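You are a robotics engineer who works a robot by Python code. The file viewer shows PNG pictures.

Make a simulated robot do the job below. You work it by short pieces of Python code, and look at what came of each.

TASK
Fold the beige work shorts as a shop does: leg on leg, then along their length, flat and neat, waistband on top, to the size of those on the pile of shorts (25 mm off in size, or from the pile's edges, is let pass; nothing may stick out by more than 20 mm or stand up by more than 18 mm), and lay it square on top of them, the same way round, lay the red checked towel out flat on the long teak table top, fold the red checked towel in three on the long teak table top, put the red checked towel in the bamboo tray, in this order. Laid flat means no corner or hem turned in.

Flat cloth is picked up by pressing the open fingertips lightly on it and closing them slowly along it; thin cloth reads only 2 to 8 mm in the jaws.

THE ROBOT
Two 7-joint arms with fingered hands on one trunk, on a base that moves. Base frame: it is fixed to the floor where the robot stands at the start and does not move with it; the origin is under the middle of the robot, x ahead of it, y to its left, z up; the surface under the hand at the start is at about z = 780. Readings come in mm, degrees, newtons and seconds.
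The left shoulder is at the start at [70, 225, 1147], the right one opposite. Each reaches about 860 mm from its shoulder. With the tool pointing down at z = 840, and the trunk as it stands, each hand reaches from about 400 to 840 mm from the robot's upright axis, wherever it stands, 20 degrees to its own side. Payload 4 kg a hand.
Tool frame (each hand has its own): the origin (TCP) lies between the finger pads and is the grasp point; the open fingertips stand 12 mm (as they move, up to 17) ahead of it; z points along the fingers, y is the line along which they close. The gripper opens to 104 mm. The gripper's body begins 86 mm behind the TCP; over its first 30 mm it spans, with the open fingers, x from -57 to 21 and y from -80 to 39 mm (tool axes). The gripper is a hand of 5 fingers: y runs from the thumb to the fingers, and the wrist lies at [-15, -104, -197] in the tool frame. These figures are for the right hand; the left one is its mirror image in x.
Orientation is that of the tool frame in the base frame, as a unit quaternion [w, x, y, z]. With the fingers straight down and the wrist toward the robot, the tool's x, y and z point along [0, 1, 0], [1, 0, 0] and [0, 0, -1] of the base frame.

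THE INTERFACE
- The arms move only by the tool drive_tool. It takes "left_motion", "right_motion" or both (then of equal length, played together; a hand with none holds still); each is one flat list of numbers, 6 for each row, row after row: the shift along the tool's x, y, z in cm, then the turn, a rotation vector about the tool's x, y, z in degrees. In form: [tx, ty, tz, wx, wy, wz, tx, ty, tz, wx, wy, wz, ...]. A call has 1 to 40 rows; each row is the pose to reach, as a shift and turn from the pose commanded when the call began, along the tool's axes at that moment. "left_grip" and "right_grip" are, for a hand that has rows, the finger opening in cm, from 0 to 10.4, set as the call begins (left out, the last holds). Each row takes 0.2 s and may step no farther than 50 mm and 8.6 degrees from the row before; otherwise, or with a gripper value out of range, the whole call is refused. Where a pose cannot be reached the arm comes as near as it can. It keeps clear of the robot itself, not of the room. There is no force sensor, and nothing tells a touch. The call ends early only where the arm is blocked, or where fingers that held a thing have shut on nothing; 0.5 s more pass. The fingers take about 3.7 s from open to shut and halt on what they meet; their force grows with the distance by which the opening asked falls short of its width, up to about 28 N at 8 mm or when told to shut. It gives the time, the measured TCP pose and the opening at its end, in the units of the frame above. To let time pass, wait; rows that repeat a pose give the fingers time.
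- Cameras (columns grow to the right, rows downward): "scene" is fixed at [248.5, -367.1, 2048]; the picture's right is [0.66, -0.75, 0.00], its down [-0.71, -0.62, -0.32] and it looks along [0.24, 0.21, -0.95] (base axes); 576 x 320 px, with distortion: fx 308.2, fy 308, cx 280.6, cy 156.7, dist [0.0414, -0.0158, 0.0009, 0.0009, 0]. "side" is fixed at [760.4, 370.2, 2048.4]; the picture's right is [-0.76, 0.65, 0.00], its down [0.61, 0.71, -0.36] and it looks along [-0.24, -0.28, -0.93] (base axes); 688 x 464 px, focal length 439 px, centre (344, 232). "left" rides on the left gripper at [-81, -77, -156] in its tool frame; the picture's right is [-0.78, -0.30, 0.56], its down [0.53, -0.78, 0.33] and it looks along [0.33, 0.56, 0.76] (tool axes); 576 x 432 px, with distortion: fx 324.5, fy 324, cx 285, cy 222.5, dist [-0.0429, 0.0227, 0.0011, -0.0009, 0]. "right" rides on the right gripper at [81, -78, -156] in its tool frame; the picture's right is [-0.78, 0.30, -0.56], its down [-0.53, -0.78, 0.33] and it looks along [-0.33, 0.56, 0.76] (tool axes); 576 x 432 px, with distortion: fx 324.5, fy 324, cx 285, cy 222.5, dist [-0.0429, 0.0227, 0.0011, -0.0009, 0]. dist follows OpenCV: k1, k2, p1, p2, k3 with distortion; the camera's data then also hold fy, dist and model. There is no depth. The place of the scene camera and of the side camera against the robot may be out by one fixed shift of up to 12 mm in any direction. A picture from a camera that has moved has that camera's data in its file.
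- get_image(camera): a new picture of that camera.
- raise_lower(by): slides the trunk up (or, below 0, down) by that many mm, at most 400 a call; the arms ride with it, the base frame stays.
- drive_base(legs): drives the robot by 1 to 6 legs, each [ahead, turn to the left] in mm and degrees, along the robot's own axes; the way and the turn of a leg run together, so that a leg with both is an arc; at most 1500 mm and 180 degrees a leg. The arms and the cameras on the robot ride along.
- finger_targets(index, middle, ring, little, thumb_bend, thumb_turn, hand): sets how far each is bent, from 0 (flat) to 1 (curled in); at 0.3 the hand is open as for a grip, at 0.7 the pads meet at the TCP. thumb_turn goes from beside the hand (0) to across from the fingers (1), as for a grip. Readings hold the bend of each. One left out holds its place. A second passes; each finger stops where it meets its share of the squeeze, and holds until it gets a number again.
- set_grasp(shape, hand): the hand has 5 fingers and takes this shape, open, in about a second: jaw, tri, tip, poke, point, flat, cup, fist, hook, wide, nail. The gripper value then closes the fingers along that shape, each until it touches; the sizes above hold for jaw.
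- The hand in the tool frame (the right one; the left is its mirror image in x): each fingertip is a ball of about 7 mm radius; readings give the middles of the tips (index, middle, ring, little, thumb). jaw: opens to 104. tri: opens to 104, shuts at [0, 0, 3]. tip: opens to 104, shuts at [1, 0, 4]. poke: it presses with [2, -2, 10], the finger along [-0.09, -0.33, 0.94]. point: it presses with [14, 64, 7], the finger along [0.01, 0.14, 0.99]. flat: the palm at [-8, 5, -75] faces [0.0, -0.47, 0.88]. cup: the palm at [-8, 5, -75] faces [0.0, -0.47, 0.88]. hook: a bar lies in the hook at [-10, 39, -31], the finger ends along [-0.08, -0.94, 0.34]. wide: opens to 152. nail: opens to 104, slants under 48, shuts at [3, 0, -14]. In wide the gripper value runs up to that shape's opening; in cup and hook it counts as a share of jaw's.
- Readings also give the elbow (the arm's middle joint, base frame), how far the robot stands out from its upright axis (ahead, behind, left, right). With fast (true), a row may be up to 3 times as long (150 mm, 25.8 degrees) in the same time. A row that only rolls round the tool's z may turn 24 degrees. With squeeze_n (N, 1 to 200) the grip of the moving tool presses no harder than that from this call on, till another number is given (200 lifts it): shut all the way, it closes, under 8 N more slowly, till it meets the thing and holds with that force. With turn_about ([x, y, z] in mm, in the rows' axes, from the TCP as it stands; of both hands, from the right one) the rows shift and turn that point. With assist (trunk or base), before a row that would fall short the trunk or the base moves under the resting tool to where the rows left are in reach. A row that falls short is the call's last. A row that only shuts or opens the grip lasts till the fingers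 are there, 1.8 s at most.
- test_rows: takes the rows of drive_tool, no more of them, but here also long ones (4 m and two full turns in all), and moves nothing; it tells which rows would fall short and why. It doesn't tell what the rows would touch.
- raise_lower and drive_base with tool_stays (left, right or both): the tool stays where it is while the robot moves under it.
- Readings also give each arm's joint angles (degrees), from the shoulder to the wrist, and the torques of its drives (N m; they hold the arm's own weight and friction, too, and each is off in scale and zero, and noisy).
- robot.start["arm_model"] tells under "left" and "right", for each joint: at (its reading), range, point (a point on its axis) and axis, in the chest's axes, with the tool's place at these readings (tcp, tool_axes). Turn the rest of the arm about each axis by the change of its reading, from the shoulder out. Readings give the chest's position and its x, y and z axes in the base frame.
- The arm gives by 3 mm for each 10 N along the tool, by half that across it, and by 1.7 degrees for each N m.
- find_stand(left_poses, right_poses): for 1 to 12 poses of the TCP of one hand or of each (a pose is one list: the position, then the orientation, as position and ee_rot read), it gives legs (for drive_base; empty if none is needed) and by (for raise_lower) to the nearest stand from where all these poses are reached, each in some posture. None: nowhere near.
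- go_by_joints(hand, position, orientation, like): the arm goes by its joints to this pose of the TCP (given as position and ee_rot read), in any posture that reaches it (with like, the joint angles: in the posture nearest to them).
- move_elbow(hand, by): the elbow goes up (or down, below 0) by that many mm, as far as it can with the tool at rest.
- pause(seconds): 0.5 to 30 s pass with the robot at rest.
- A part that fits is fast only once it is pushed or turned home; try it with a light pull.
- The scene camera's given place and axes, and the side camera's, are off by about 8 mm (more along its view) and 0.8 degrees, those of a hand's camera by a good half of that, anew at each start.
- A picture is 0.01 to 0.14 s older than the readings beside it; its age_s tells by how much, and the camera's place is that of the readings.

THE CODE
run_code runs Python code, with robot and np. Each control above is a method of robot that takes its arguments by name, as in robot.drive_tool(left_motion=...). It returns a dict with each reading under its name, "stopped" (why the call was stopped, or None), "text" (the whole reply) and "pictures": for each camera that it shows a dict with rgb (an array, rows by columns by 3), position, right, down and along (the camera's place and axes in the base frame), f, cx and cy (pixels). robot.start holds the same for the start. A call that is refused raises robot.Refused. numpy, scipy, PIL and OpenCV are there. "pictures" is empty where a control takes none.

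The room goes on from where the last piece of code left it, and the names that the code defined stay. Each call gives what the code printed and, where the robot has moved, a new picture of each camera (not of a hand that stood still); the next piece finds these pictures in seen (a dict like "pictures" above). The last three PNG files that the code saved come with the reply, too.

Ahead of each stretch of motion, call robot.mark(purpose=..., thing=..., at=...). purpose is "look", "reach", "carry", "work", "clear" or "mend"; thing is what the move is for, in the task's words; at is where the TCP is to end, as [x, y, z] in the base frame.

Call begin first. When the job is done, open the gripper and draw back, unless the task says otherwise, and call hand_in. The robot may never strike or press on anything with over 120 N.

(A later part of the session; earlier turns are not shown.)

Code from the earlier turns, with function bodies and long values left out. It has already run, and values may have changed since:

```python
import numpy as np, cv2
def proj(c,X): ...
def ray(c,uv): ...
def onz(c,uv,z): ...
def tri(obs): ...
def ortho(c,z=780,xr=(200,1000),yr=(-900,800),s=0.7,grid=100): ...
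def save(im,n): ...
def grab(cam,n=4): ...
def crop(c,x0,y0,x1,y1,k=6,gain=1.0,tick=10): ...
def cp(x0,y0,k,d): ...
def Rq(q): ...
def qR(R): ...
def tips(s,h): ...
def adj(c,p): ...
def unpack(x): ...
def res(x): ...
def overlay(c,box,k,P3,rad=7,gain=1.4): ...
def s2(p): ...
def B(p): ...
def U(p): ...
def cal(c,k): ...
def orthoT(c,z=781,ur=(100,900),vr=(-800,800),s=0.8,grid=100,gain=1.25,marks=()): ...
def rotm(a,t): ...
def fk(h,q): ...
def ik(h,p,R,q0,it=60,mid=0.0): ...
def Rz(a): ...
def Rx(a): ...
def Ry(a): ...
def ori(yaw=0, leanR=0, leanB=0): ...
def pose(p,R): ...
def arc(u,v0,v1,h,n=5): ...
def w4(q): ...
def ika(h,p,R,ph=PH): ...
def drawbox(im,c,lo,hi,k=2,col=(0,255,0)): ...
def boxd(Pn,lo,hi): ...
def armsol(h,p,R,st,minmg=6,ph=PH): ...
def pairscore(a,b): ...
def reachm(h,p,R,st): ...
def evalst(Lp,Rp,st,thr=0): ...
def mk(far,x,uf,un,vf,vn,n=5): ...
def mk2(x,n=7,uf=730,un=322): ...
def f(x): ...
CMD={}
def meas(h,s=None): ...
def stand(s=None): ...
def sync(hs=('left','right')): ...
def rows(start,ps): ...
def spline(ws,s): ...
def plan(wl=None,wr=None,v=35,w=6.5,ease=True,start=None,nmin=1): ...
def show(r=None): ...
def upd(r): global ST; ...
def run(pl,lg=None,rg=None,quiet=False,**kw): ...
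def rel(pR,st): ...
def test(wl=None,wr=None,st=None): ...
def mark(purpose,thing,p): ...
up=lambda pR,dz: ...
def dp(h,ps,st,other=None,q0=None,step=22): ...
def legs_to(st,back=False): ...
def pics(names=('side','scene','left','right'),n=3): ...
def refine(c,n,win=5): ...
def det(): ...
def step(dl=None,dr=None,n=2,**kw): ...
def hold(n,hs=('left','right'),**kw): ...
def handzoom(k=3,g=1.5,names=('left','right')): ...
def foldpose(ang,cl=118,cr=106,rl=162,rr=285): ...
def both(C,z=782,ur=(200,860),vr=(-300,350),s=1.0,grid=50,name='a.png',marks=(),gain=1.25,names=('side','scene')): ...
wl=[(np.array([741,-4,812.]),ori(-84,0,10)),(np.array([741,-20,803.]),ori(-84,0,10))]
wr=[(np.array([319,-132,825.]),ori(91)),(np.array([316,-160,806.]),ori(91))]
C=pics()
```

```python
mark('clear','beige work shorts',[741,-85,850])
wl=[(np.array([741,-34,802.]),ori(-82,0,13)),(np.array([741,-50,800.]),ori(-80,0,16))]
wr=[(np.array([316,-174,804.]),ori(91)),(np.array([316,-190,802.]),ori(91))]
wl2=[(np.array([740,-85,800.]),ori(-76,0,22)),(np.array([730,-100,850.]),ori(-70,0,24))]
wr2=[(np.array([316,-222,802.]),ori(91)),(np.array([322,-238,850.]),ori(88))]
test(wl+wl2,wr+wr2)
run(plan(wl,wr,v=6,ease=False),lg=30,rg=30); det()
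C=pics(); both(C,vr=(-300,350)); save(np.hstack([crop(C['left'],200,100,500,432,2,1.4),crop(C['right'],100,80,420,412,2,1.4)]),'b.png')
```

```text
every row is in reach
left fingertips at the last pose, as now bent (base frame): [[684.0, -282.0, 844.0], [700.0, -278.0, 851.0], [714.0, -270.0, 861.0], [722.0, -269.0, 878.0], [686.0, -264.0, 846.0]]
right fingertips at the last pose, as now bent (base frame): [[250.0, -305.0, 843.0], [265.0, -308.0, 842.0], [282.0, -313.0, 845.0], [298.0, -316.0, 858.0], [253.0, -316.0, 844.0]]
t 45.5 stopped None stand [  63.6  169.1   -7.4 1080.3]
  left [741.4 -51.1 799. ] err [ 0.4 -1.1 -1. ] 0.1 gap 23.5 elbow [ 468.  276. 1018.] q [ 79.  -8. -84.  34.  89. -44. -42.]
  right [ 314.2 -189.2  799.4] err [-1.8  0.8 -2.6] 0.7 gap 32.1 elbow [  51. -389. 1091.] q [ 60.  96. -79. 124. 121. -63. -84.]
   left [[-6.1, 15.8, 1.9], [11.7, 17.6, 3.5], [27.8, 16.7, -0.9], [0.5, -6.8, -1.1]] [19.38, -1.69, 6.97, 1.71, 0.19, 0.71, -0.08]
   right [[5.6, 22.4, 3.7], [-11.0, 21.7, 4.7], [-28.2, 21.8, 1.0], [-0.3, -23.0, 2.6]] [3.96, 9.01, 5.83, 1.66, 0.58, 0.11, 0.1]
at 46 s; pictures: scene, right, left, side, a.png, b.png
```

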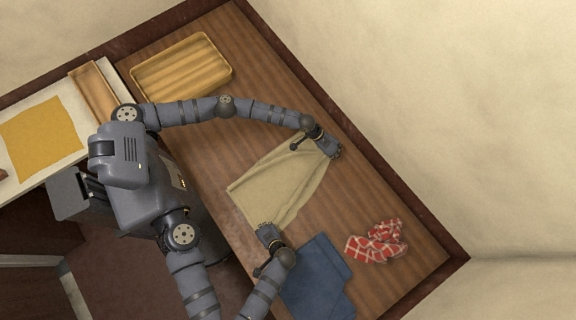

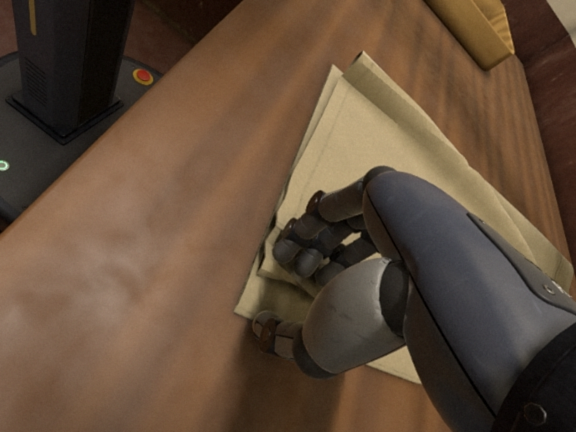

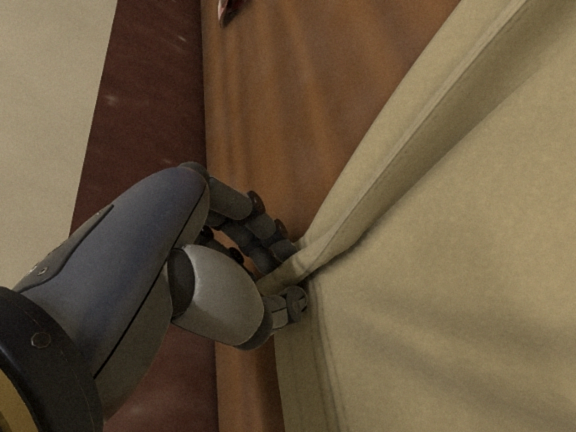

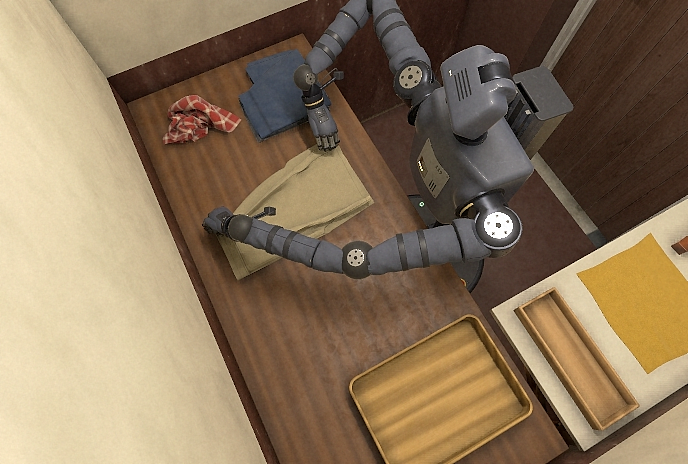

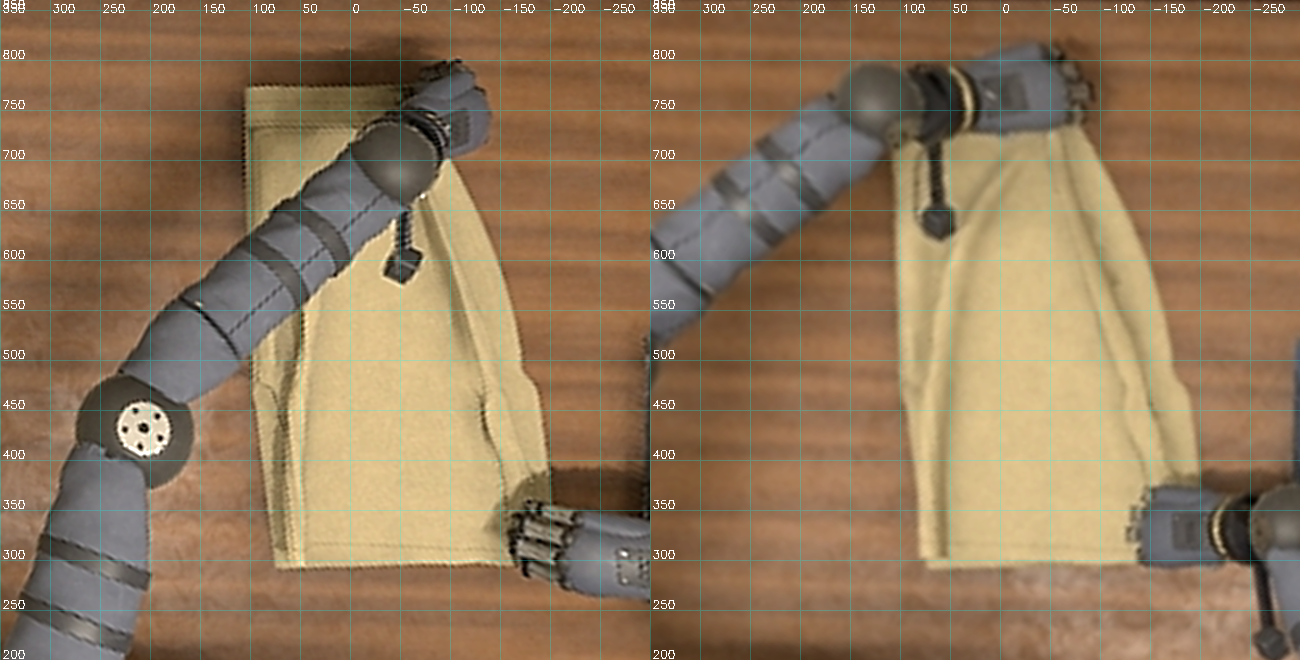

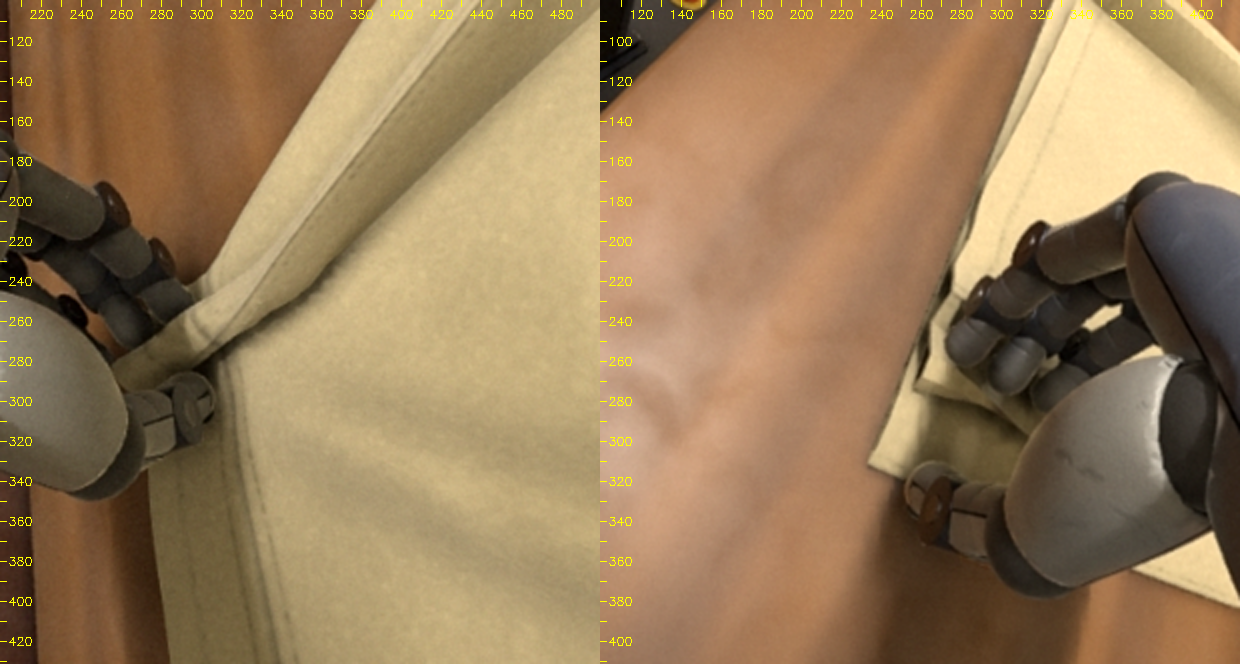

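```python
wl2=[(np.array([740,-76,805.]),ori(-78,0,19)),(np.array([738,-108,808.]),ori(-74,0,24)),(np.array([720,-115,860.]),ori(-66,0,24))]
wr2=[(np.array([316,-212,802.]),ori(91)),(np.array([316,-236,804.]),ori(91)),(np.array([330,-250,860.]),ori(84))]
test(wl2,wr2)
pl=plan([w for w in wl2[:2]],[w for w in wr2[:2]],v=8,ease=False)
pl2=plan(wl2[2:],wr2[2:],v=22,ease=False,start={'left':wl2[1],'right':wr2[1]})
run({h:pl[h]+pl2[h] for h in pl},lg=62,rg=56); det()
C=pics(); both(C,vr=(-300,350))
```

```text
every row is in reach
left fingertips at the last pose, as now bent (base frame): [[673.0, -296.0, 857.0], [688.0, -293.0, 862.0], [702.0, -285.0, 871.0], [711.0, -283.0, 888.0], [673.0, -265.0, 855.0]]
right fingertips at the last pose, as now bent (base frame): [[263.0, -296.0, 853.0], [279.0, -302.0, 853.0], [295.0, -307.0, 856.0], [310.0, -311.0, 869.0], [254.0, -340.0, 853.0]]
t 48.8 stopped None stand [  63.9  168.7   -7.4 1080.2]
  left [ 720.6 -115.3  858.9] err [ 0.6 -0.3 -1.1] 0.1 gap 62.6 elbow [ 467.  259. 1052.] q [ 85. -11. -93.  47.  62. -39.   5.]
  right [ 327.9 -250.4  856.8] err [-2.1 -0.4 -3.2] 0.4 gap 55.6 elbow [  26. -383. 1101.] q [ 67. 101. -75. 116. 128. -74. -84.]
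   left [[-5.8, 37.7, 4.4], [11.1, 38.1, 3.7], [27.8, 37.7, 0.3], [0.1, -38.5, 2.8]] [18.1, -1.43, 8.15, 0.91, -0.29, 0.82, -0.08]
   right [[5.4, 35.3, 4.7], [-11.4, 35.0, 4.0], [-28.0, 36.0, 0.8], [0.7, -36.7, 3.2]] [3.38, 7.51, 6.55, 0.64, 0.83, 0.18, 0.0]
at 49 s; pictures: scene, right, left, side, a.png
```

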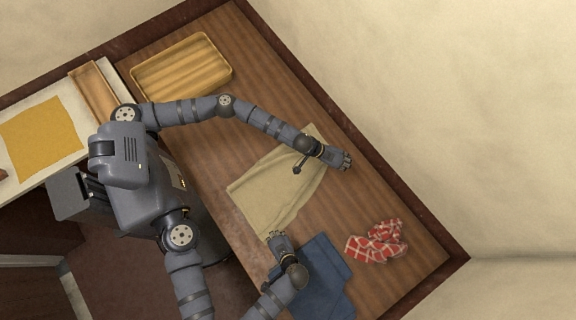

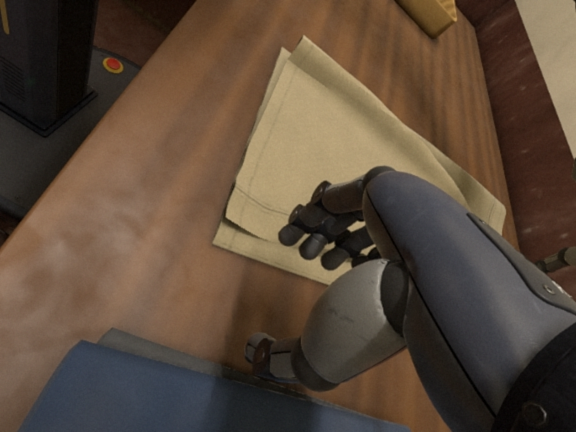

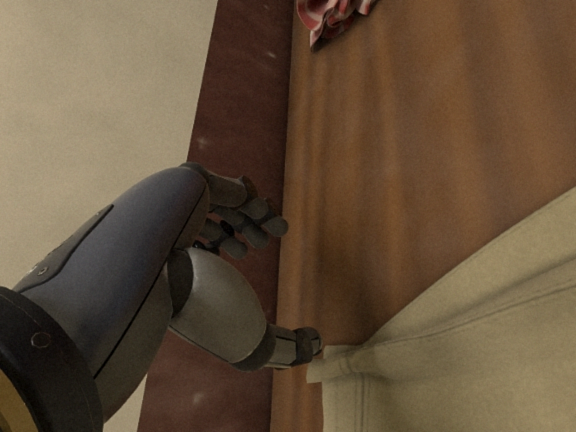

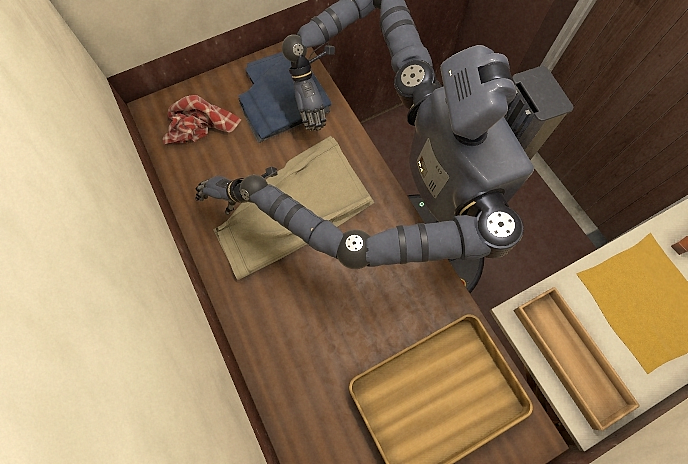

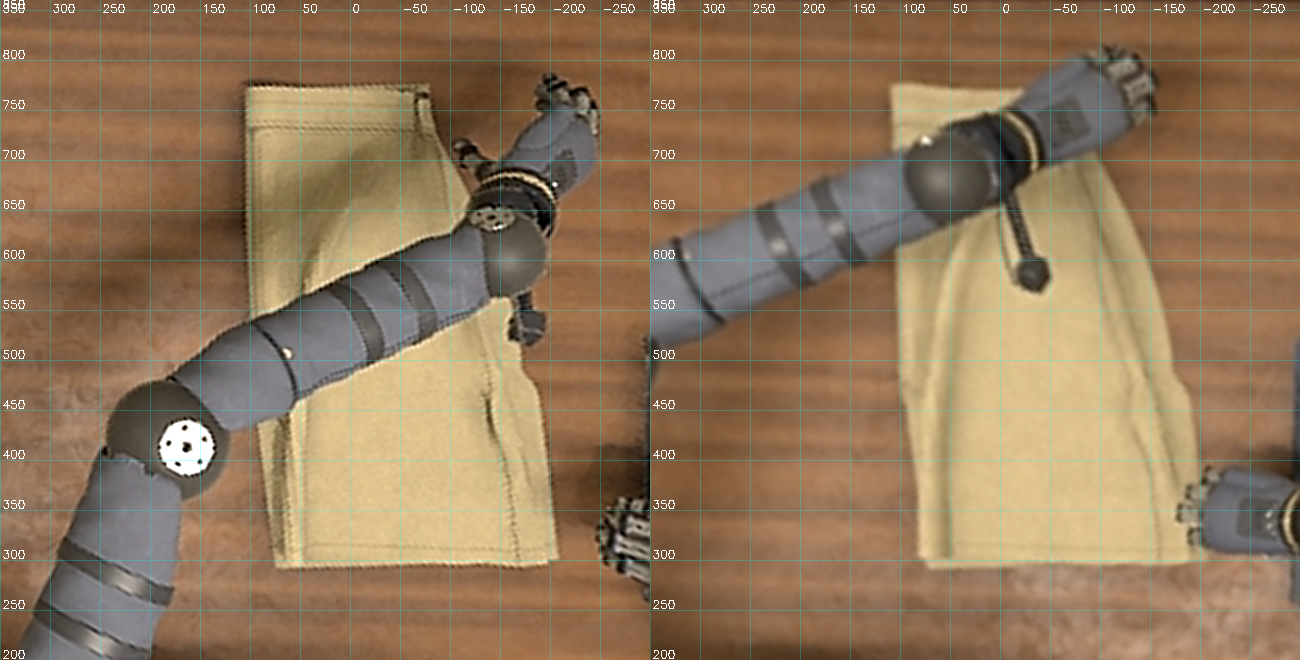

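```python
save(crop(C['right'],190,20,520,300,4,1.4),'a.png')
save(crop(C['left'],280,170,576,432,4,1.5),'b.png')
save(np.hstack([crop(C['scene'],215,110,345,255,5,1.3),crop(C['side'],210,130,385,275,5,1.3)]),'c.png')
```

```text
at 49 s; pictures: a.png, b.png, c.png
```

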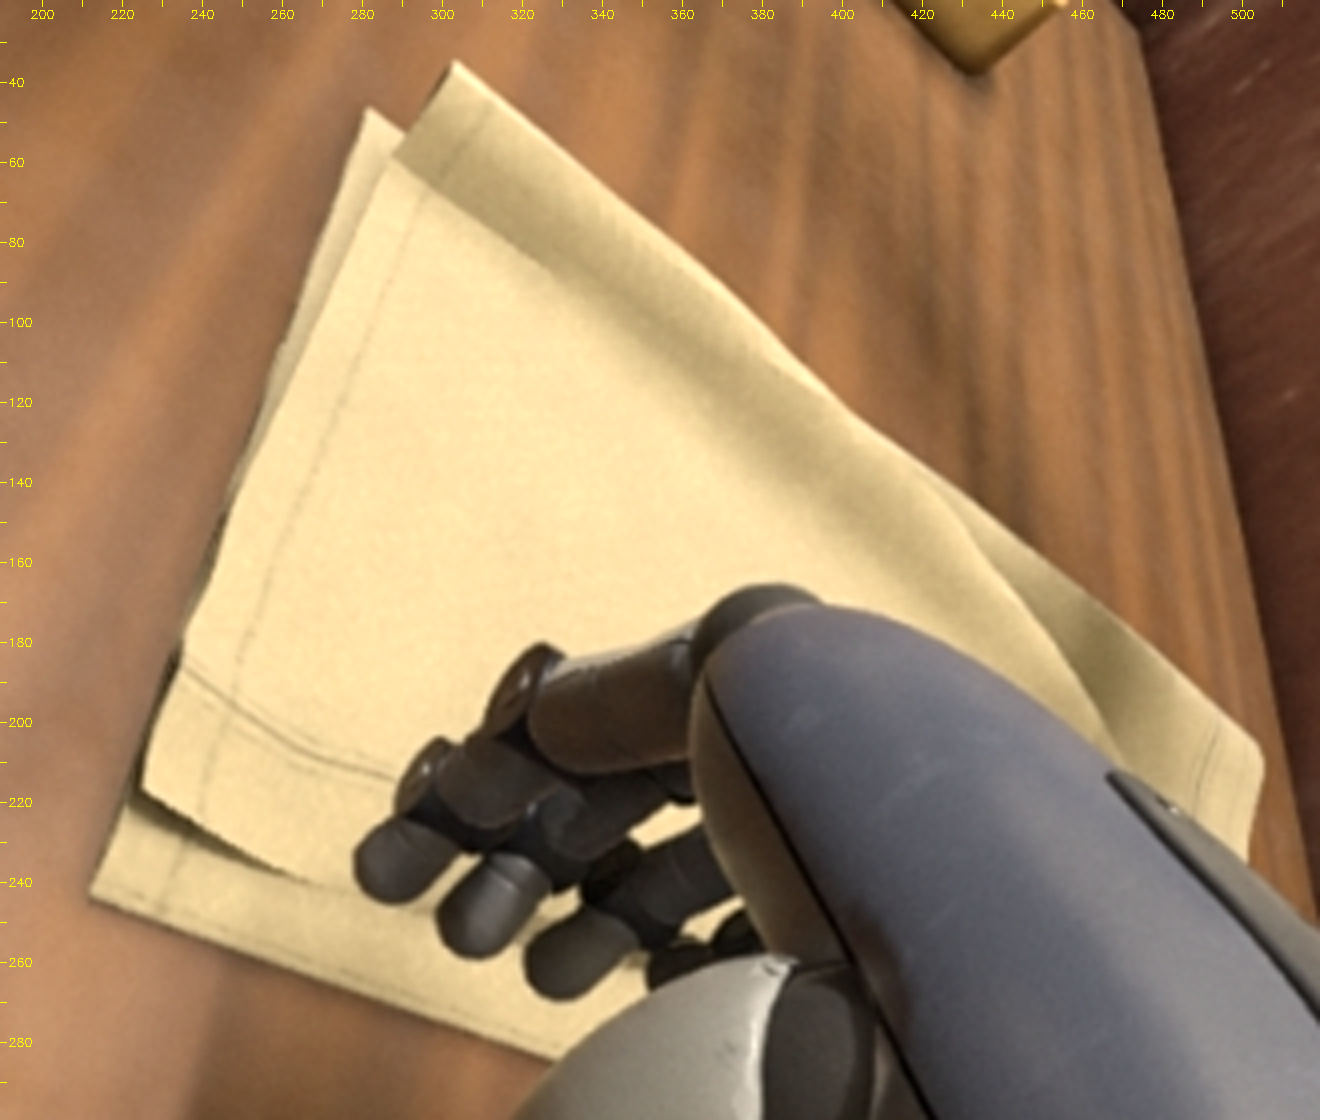

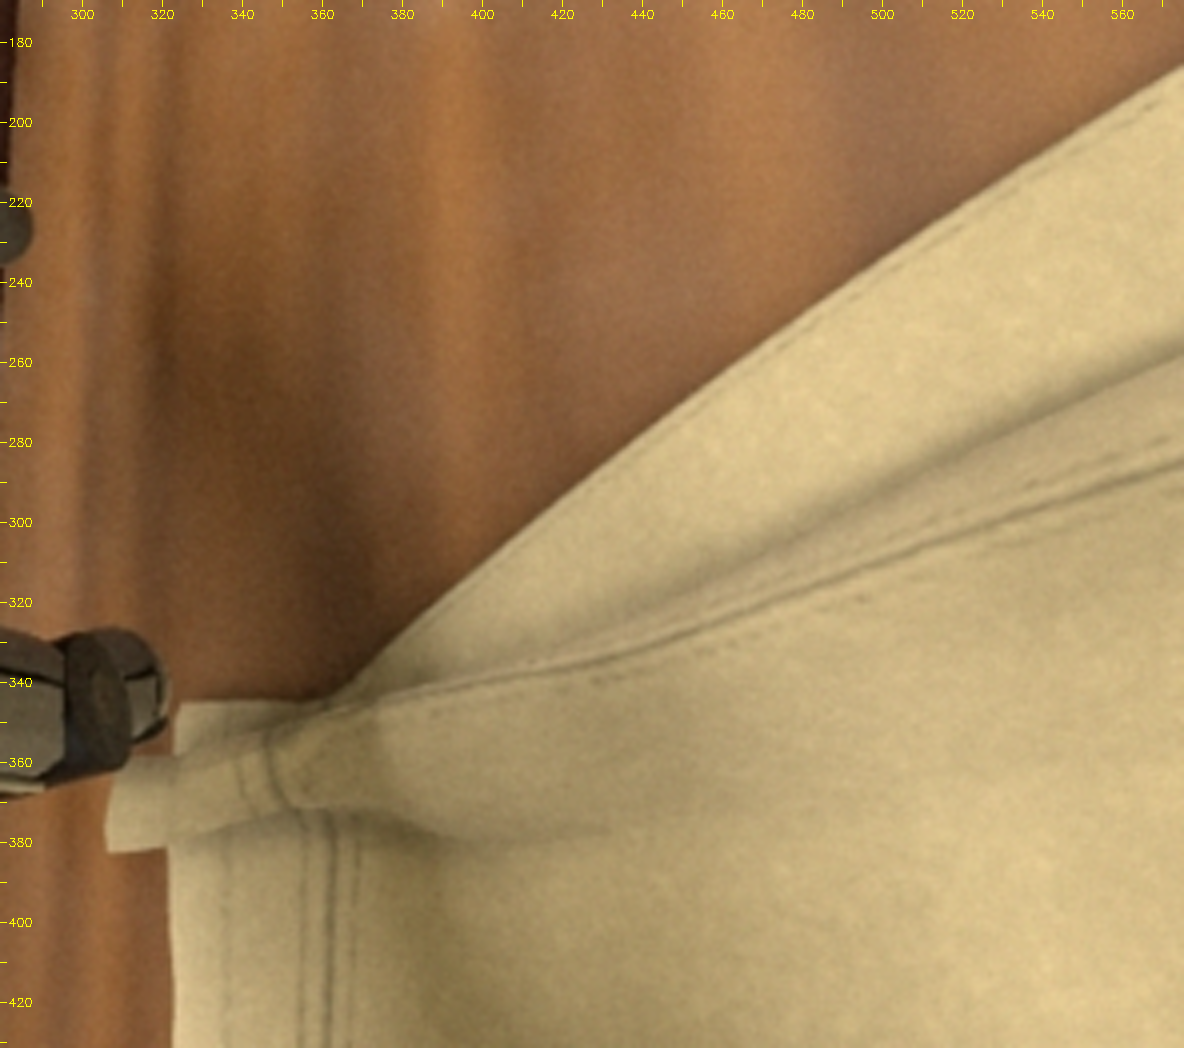

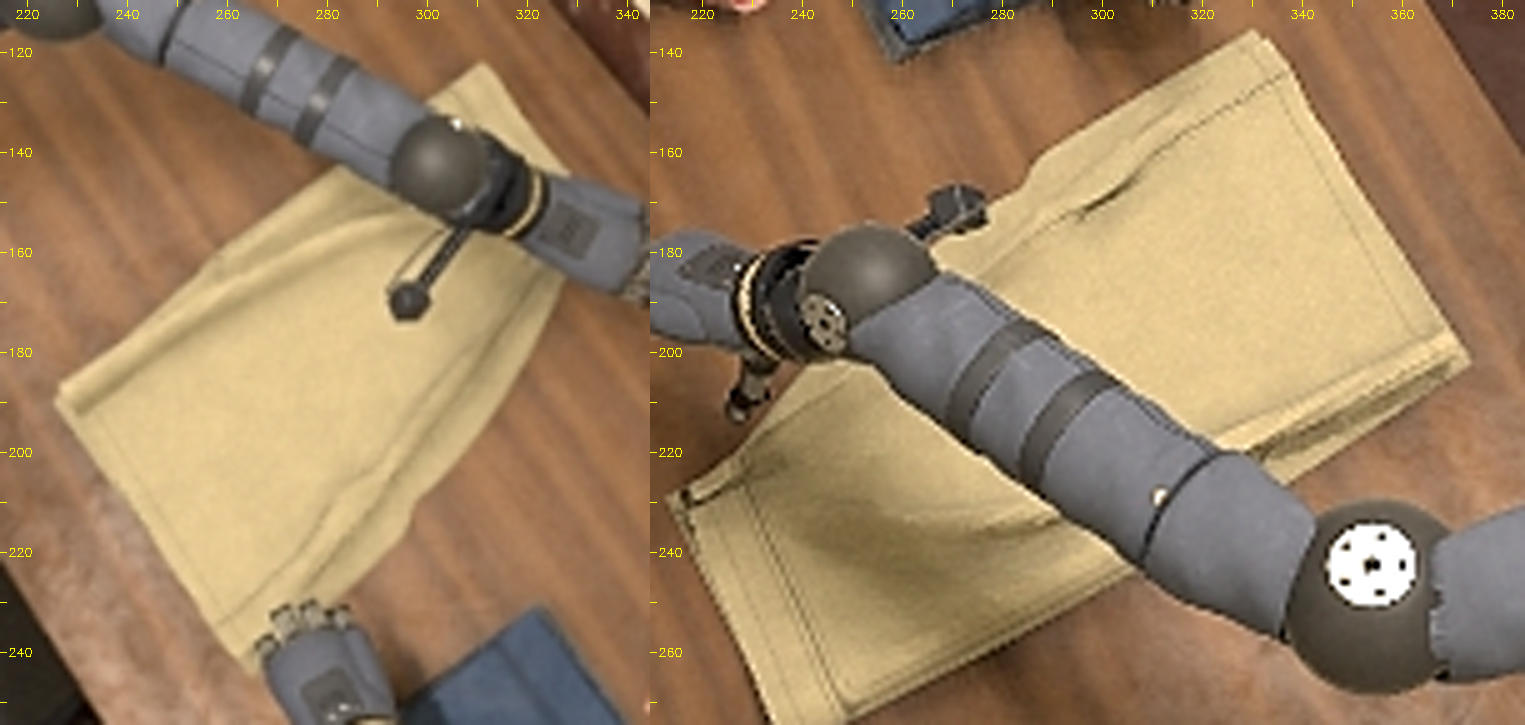

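```python
def T3(*obs):
    X,e=tri(obs); print(U(X),e); return U(X)
T3((C['left'],(307,371)),(C['side'],(215.5,229.5)))
T3((C['left'],(348,360)),(C['side'],(226.5,224)))
print('ridge top'); T3((C['right'],(303.5,35)),(C['scene'],(227,186)))
print('seam at hem'); T3((C['right'],(234.5,185.5)),(C['side'],(337.5,143.3)))
print('roll'); T3((C['right'],(225,217)),(C['side'],(333.5,137.5)))
print(U(onz(C['right'],[(248,194),(266,206),(287,213.5)],790)))
print('lower corners',U(onz(C['right'],[(212,242),(281.5,46)],782)),U(onz(C['left'],[(324,345)],782)))
```

```text
[767.  -61.9 805.2] [0.4, 0.4]
[732.2 -69.7 795.3] [2.2, 2.2]
ridge top
[305.5  74.7 808.3] [2.2, 2.2]
seam at hem
[ 296.3 -161.6  794.2] [1.9, 1.9]
roll
[ 297.9 -190.   790.6] [0.5, 0.5]
[[ 309.5 -158.5  790. ]
 [ 328.8 -160.1  790. ]
 [ 350.8 -155.8  790. ]]
lower corners [[ 297.  -210.4  782. ]
 [ 289.7   70.4  782. ]] [[776.6 -81.1 782. ]]
at 49 s; pictures: none, as the robot has not moved
```

```python
mark('mend','beige work shorts',[748,-66,798])
OL=ori(-84,0,18); OR=ori(91)
wl=[(np.array([744,-72,838.]),ori(-81,0,19)),(np.array([748,-65,799.]),OL)]
wr=[(np.array([320,-172,835.]),ori(90)),(np.array([319,-161,800.]),OR)]
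test(wl,wr)
run(plan(wl,wr,v=18),lg=28,rg=32); det()
C=handzoom()
```

```text
every row is in reach
left fingertips at the last pose, as now bent (base frame): [[704.0, -273.0, 793.0], [720.0, -275.0, 798.0], [734.0, -277.0, 808.0], [744.0, -280.0, 823.0], [719.0, -198.0, 794.0]]
right fingertips at the last pose, as now bent (base frame): [[273.0, -194.0, 793.0], [290.0, -198.0, 793.0], [307.0, -201.0, 796.0], [321.0, -202.0, 809.0], [264.0, -264.0, 794.0]]
t 51.8 stopped None stand [  63.4  169.    -7.4 1080.2]
  left [748.1 -65.5 798. ] err [ 0.1 -0.5 -1. ] 0.3 gap 28.3 elbow [ 452.  236. 1021.] q [ 78. -16. -77.  20.  90. -46. -55.]
  right [ 317.4 -160.8  797.5] err [-1.6  0.2 -2.5] 0.6 gap 30.2 elbow [  63. -391. 1083.] q [ 60.  94. -80. 128. 118. -60. -78.]
   left [[-6.0, 21.1, 3.4], [10.6, 21.5, 3.8], [28.5, 21.4, -0.2], [-0.3, -22.4, 3.0]] [18.34, -2.88, 5.64, 2.64, 0.32, 0.52, 0.05]
   right [[6.0, 22.5, 4.2], [-11.1, 23.0, 4.7], [-27.9, 23.3, 1.3], [0.2, -24.4, 3.1]] [4.38, 9.3, 5.54, 1.84, 0.64, 0.22, 0.02]
at 52 s; pictures: scene, right, left, side, h.png
```

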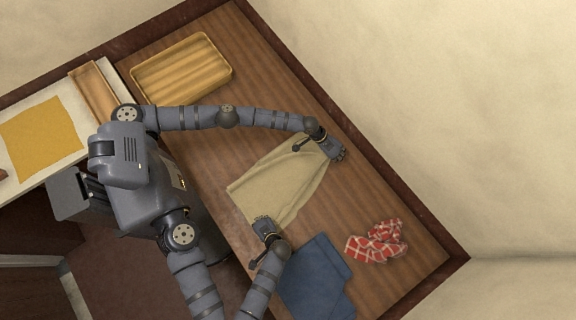

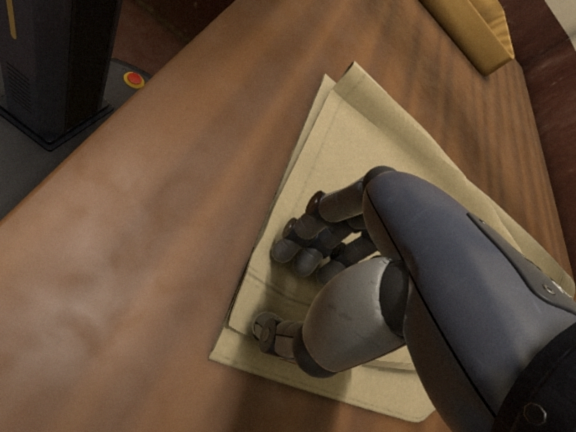

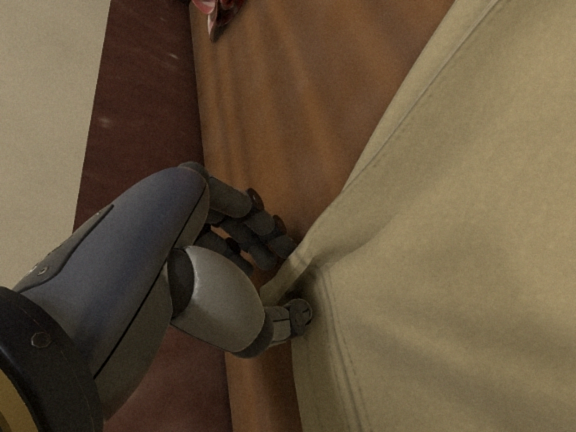

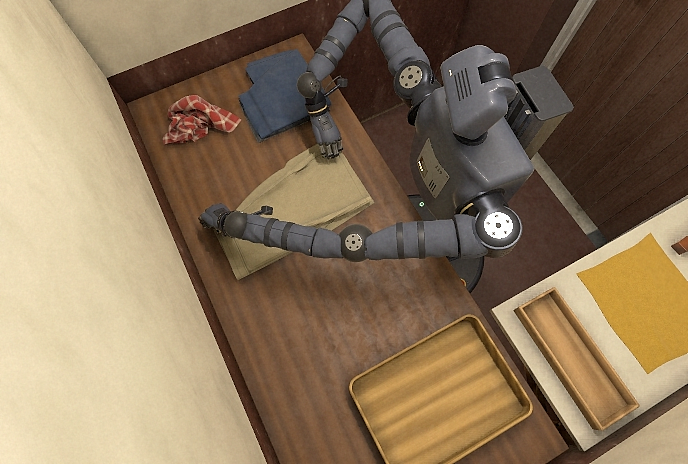

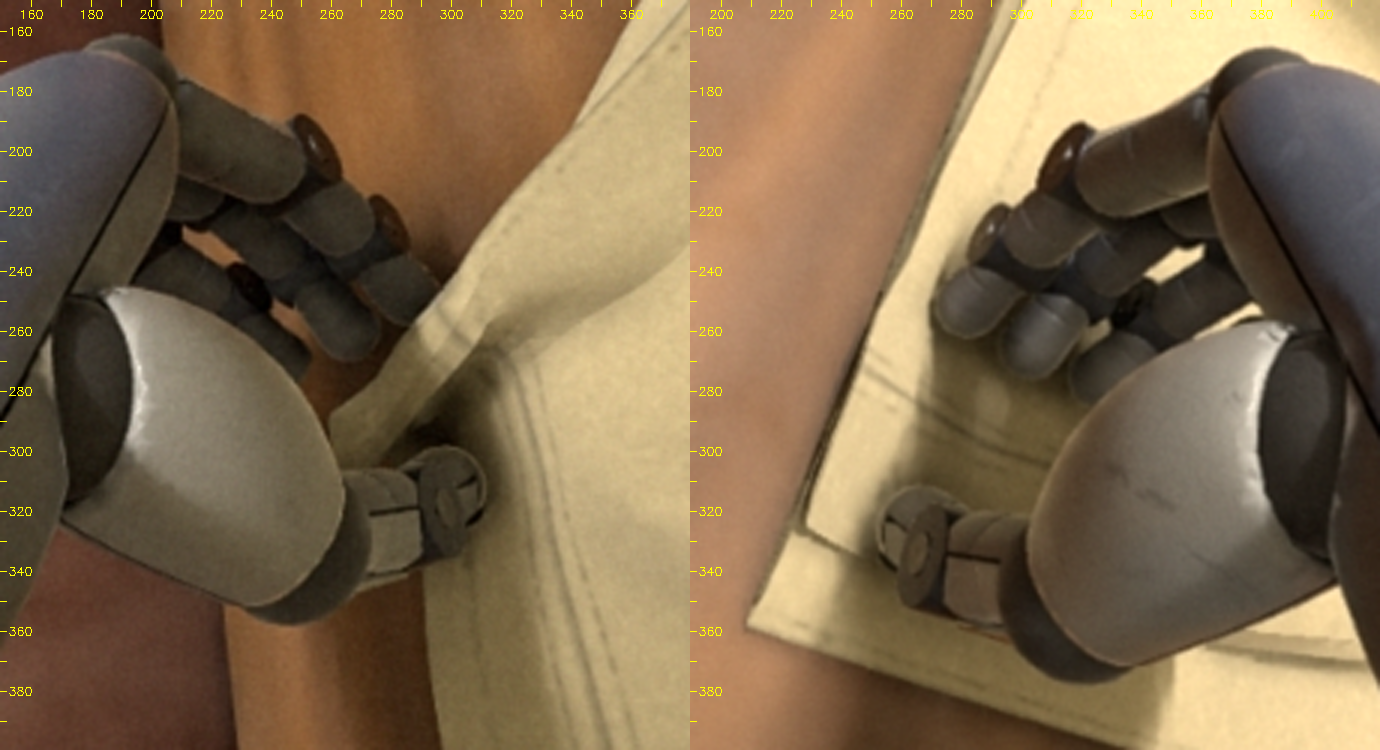

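```python
pl={'left':[(CMD['left'][0]+[0,0,-0.5],OL)]*7,'right':[(CMD['right'][0]+[0,0,-2],OR)]*7}
run(pl,lg=0,rg=0); det()
C=handzoom()
```

```text
t 53.7 stopped None stand [  63.2  169.5   -7.4 1080.2]
  left [747.7 -65.7 797.2] err [-0.3 -0.7 -1.3] 0.3 gap 0.0 elbow [ 452.  235. 1020.] q [ 78. -16. -77.  20.  90. -46. -55.]
  right [ 317.6 -160.3  796.8] err [-1.4  0.7 -1.2] 0.7 gap 0.0 elbow [  64. -391. 1083.] q [ 60.  93. -80. 128. 118. -60. -78.]
   left [[-6.5, 3.9, 4.5], [9.8, 2.6, 3.1], [28.4, 0.4, 1.0], [0.5, -9.8, 3.3]] [17.41, -1.85, 5.05, 2.9, 0.14, 0.61, -0.04]
   right [[5.4, 4.1, 5.2], [-8.1, 3.9, 4.9], [-28.2, 0.4, 0.3], [0.0, -9.6, 4.3]] [3.45, 8.89, 4.67, 1.07, 0.13, -0.27, 0.06]
at 54 s; pictures: scene, right, left, side, h.png
```

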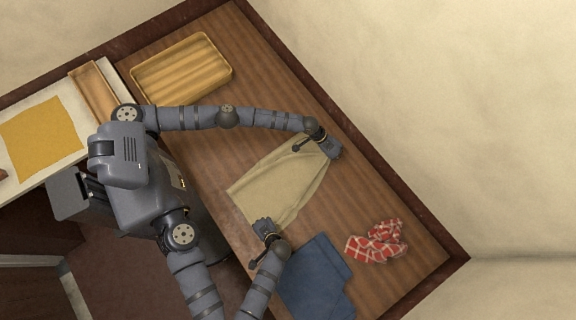

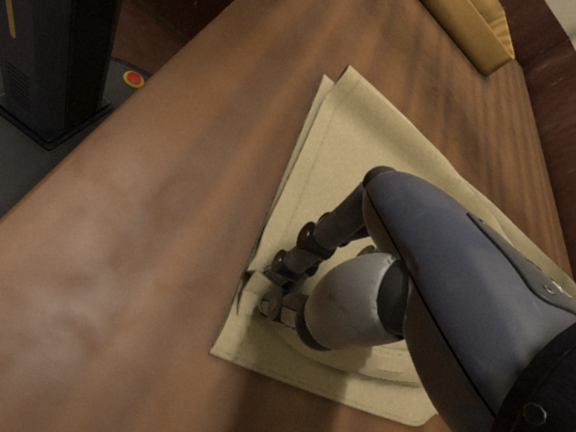

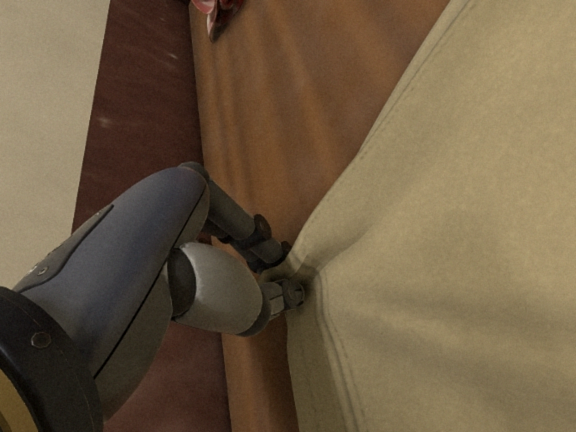

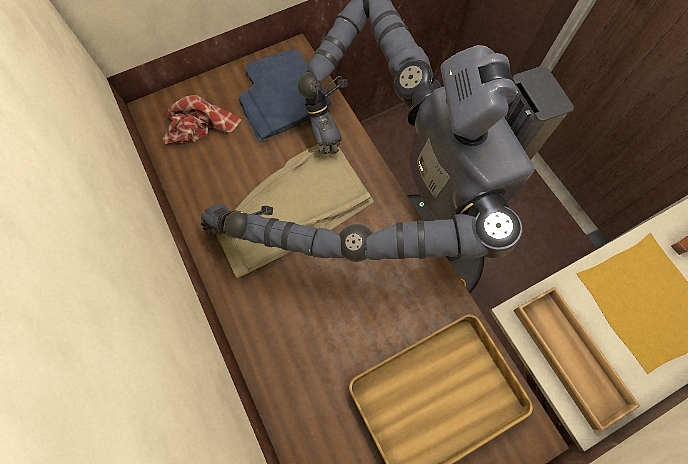

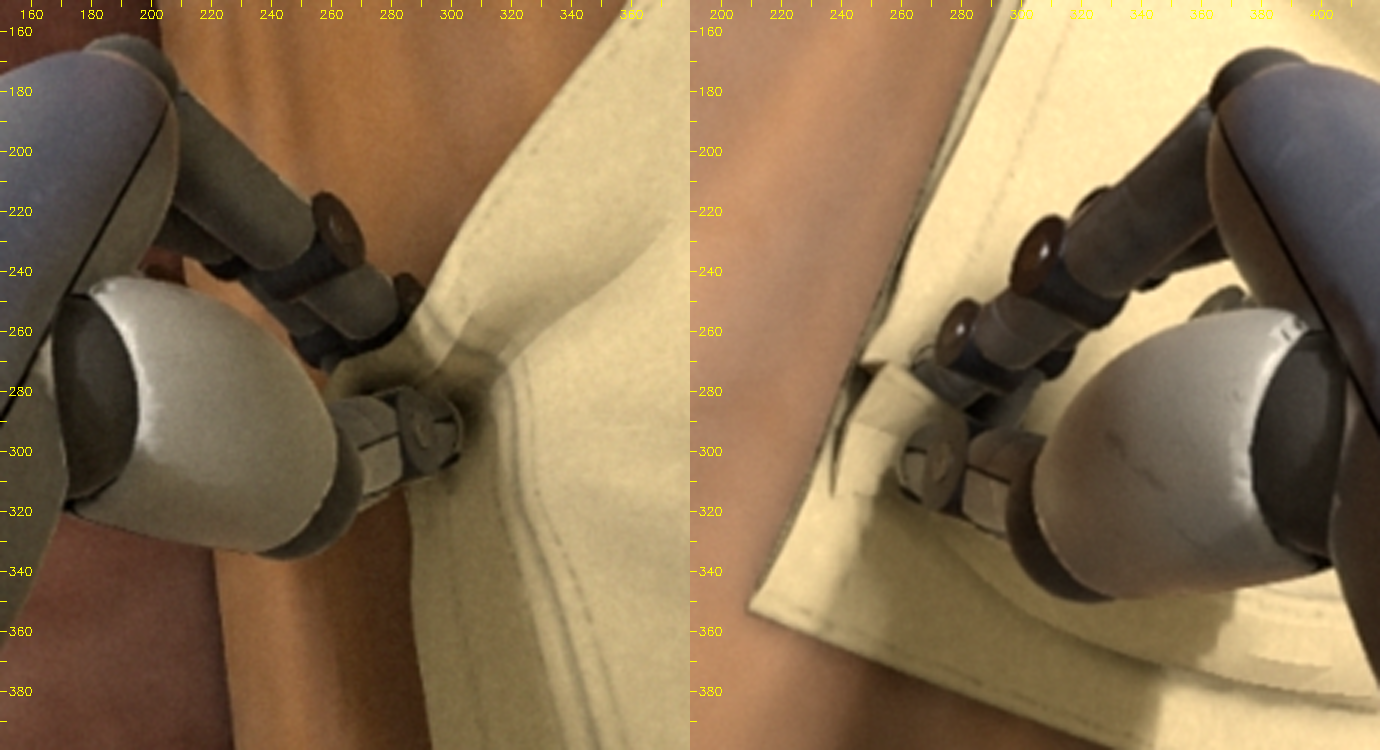

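```python
wl=[(np.array([747,-55,830.]),ori(-84,0,17)),(np.array([745,-5,895.]),ori(-85,0,12))]
wr=[(np.array([319,-160,850.]),ori(91)),(np.array([319,-85,975.]),ori(91))]
run(plan(wl,wr,v=25)); det()
C=handzoom(); both(pics(('side','scene')),vr=(-300,350))
```

```text
t 56.2 stopped None stand [  63.7  168.9   -7.4 1080.2]
  left [745.2  -5.9 892.8] err [ 0.2 -0.9 -2.2] 0.1 gap 0.0 elbow [ 485.  314. 1068.] q [ 87.  -1. -80.  39.  98. -58. -46.]
  right [317.7 -85.3 972.9] err [-1.3 -0.3 -2.1] 0.6 gap 0.0 elbow [ 116. -393. 1080.] q [ 78.  84. -56. 136. 130. -78. -43.]
   left [[-6.3, 4.4, 3.9], [8.6, 4.6, 3.8], [28.4, 0.4, 1.0], [0.5, -9.8, 3.3]] [20.48, -0.95, 8.01, 1.56, 0.29, 0.65, -0.05]
   right [[5.4, 4.1, 5.2], [-6.8, 4.1, 5.1], [-28.2, 0.4, 0.3], [0.0, -9.6, 4.3]] [5.3, 2.91, 5.63, -2.36, 0.62, 0.63, 0.06]
at 57 s; pictures: scene, right, left, side, h.png, a.png
```

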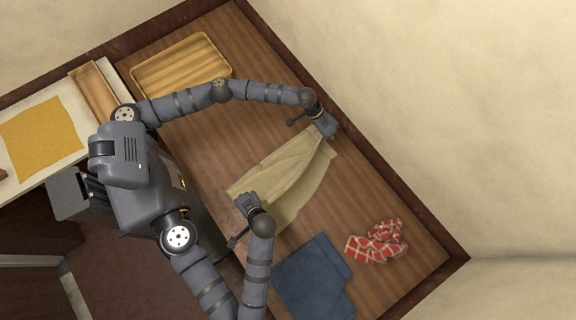

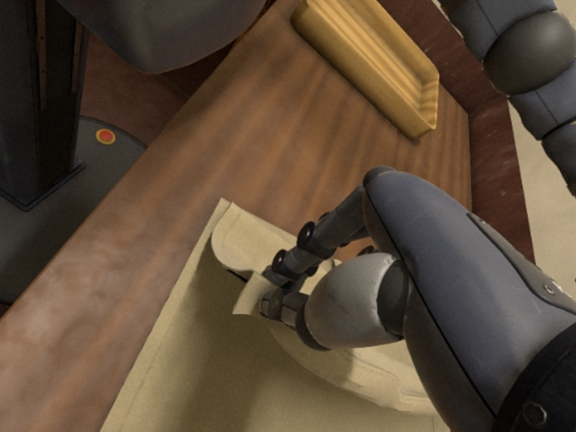

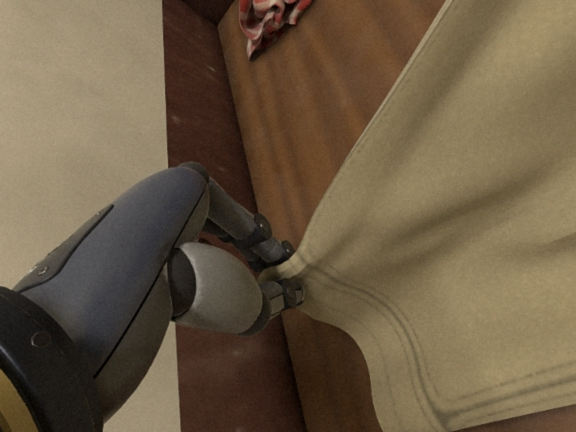

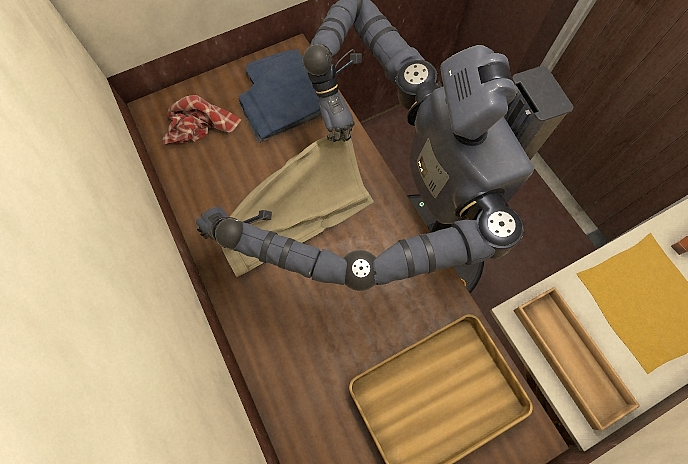

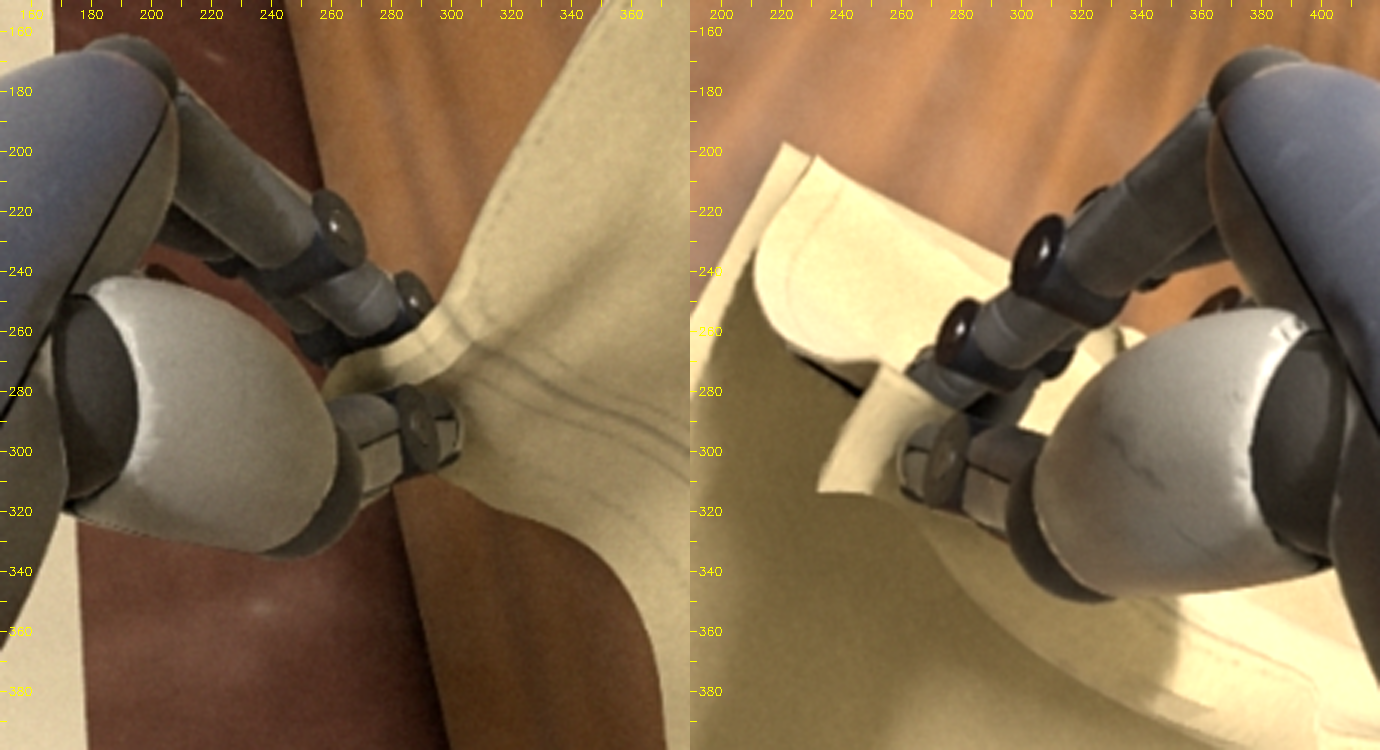

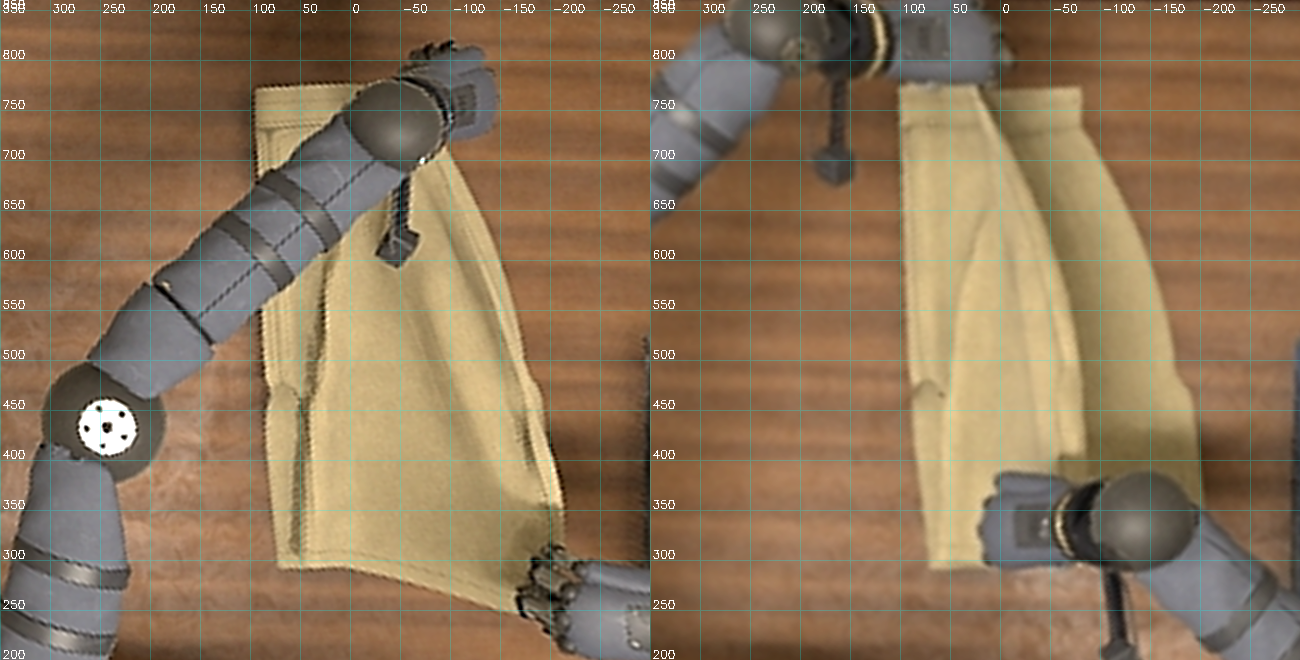

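```python
wl=[(np.array([743,60,940.]),ori(-86,0,9)),(np.array([741,135,958.]),ori(-88,0,5)),(np.array([740,212,936.]),ori(-89,0,3))]
wr=[(np.array([319,15,1045.]),ori(91)),(np.array([319,130,1072.]),ori(91)),(np.array([319,248,1040.]),ori(92))]
test(wl,wr)
run(plan(wl,wr,v=28)); det()
C=handzoom(); both(pics(('side','scene')),vr=(-250,400))
```

```text
every row is in reach
left fingertips at the last pose, as now bent (base frame): [[762.0, 33.0, 930.0], [776.0, 30.0, 931.0], [796.0, 29.0, 935.0], [810.0, 24.0, 949.0], [772.0, 44.0, 931.0]]
right fingertips at the last pose, as now bent (base frame): [[362.0, 172.0, 1034.0], [374.0, 170.0, 1034.0], [395.0, 161.0, 1038.0], [409.0, 160.0, 1051.0], [365.0, 157.0, 1035.0]]
t 60.7 stopped None stand [  63.9  169.2   -7.4 1080.1]
  left [740.5 211.6 934.1] err [ 0.5 -0.4 -1.9] 0.3 gap 0.0 elbow [ 481.  470. 1073.] q [ 88.  26. -73.  54. 107. -78. -56.]
  right [ 319.5  246.9 1039.4] err [ 0.5 -1.1 -0.6] 0.5 gap 0.0 elbow [ 398. -160. 1194.] q [110.  14. -75. 122. 108. -60.  15.]
   left [[-6.3, 4.4, 3.9], [8.6, 4.6, 3.8], [28.4, 0.4, 1.0], [0.5, -9.8, 3.3]] [20.22, -0.73, 8.5, 1.76, 0.53, 0.41, -0.05]
   right [[5.4, 4.1, 5.2], [-6.8, 4.1, 5.1], [-27.6, -1.0, 1.0], [0.0, -9.6, 4.3]] [9.4, 2.83, 6.72, -3.51, -0.12, 1.04, 0.05]
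at 61 s; pictures: scene, right, left, side, h.png, a.png
```

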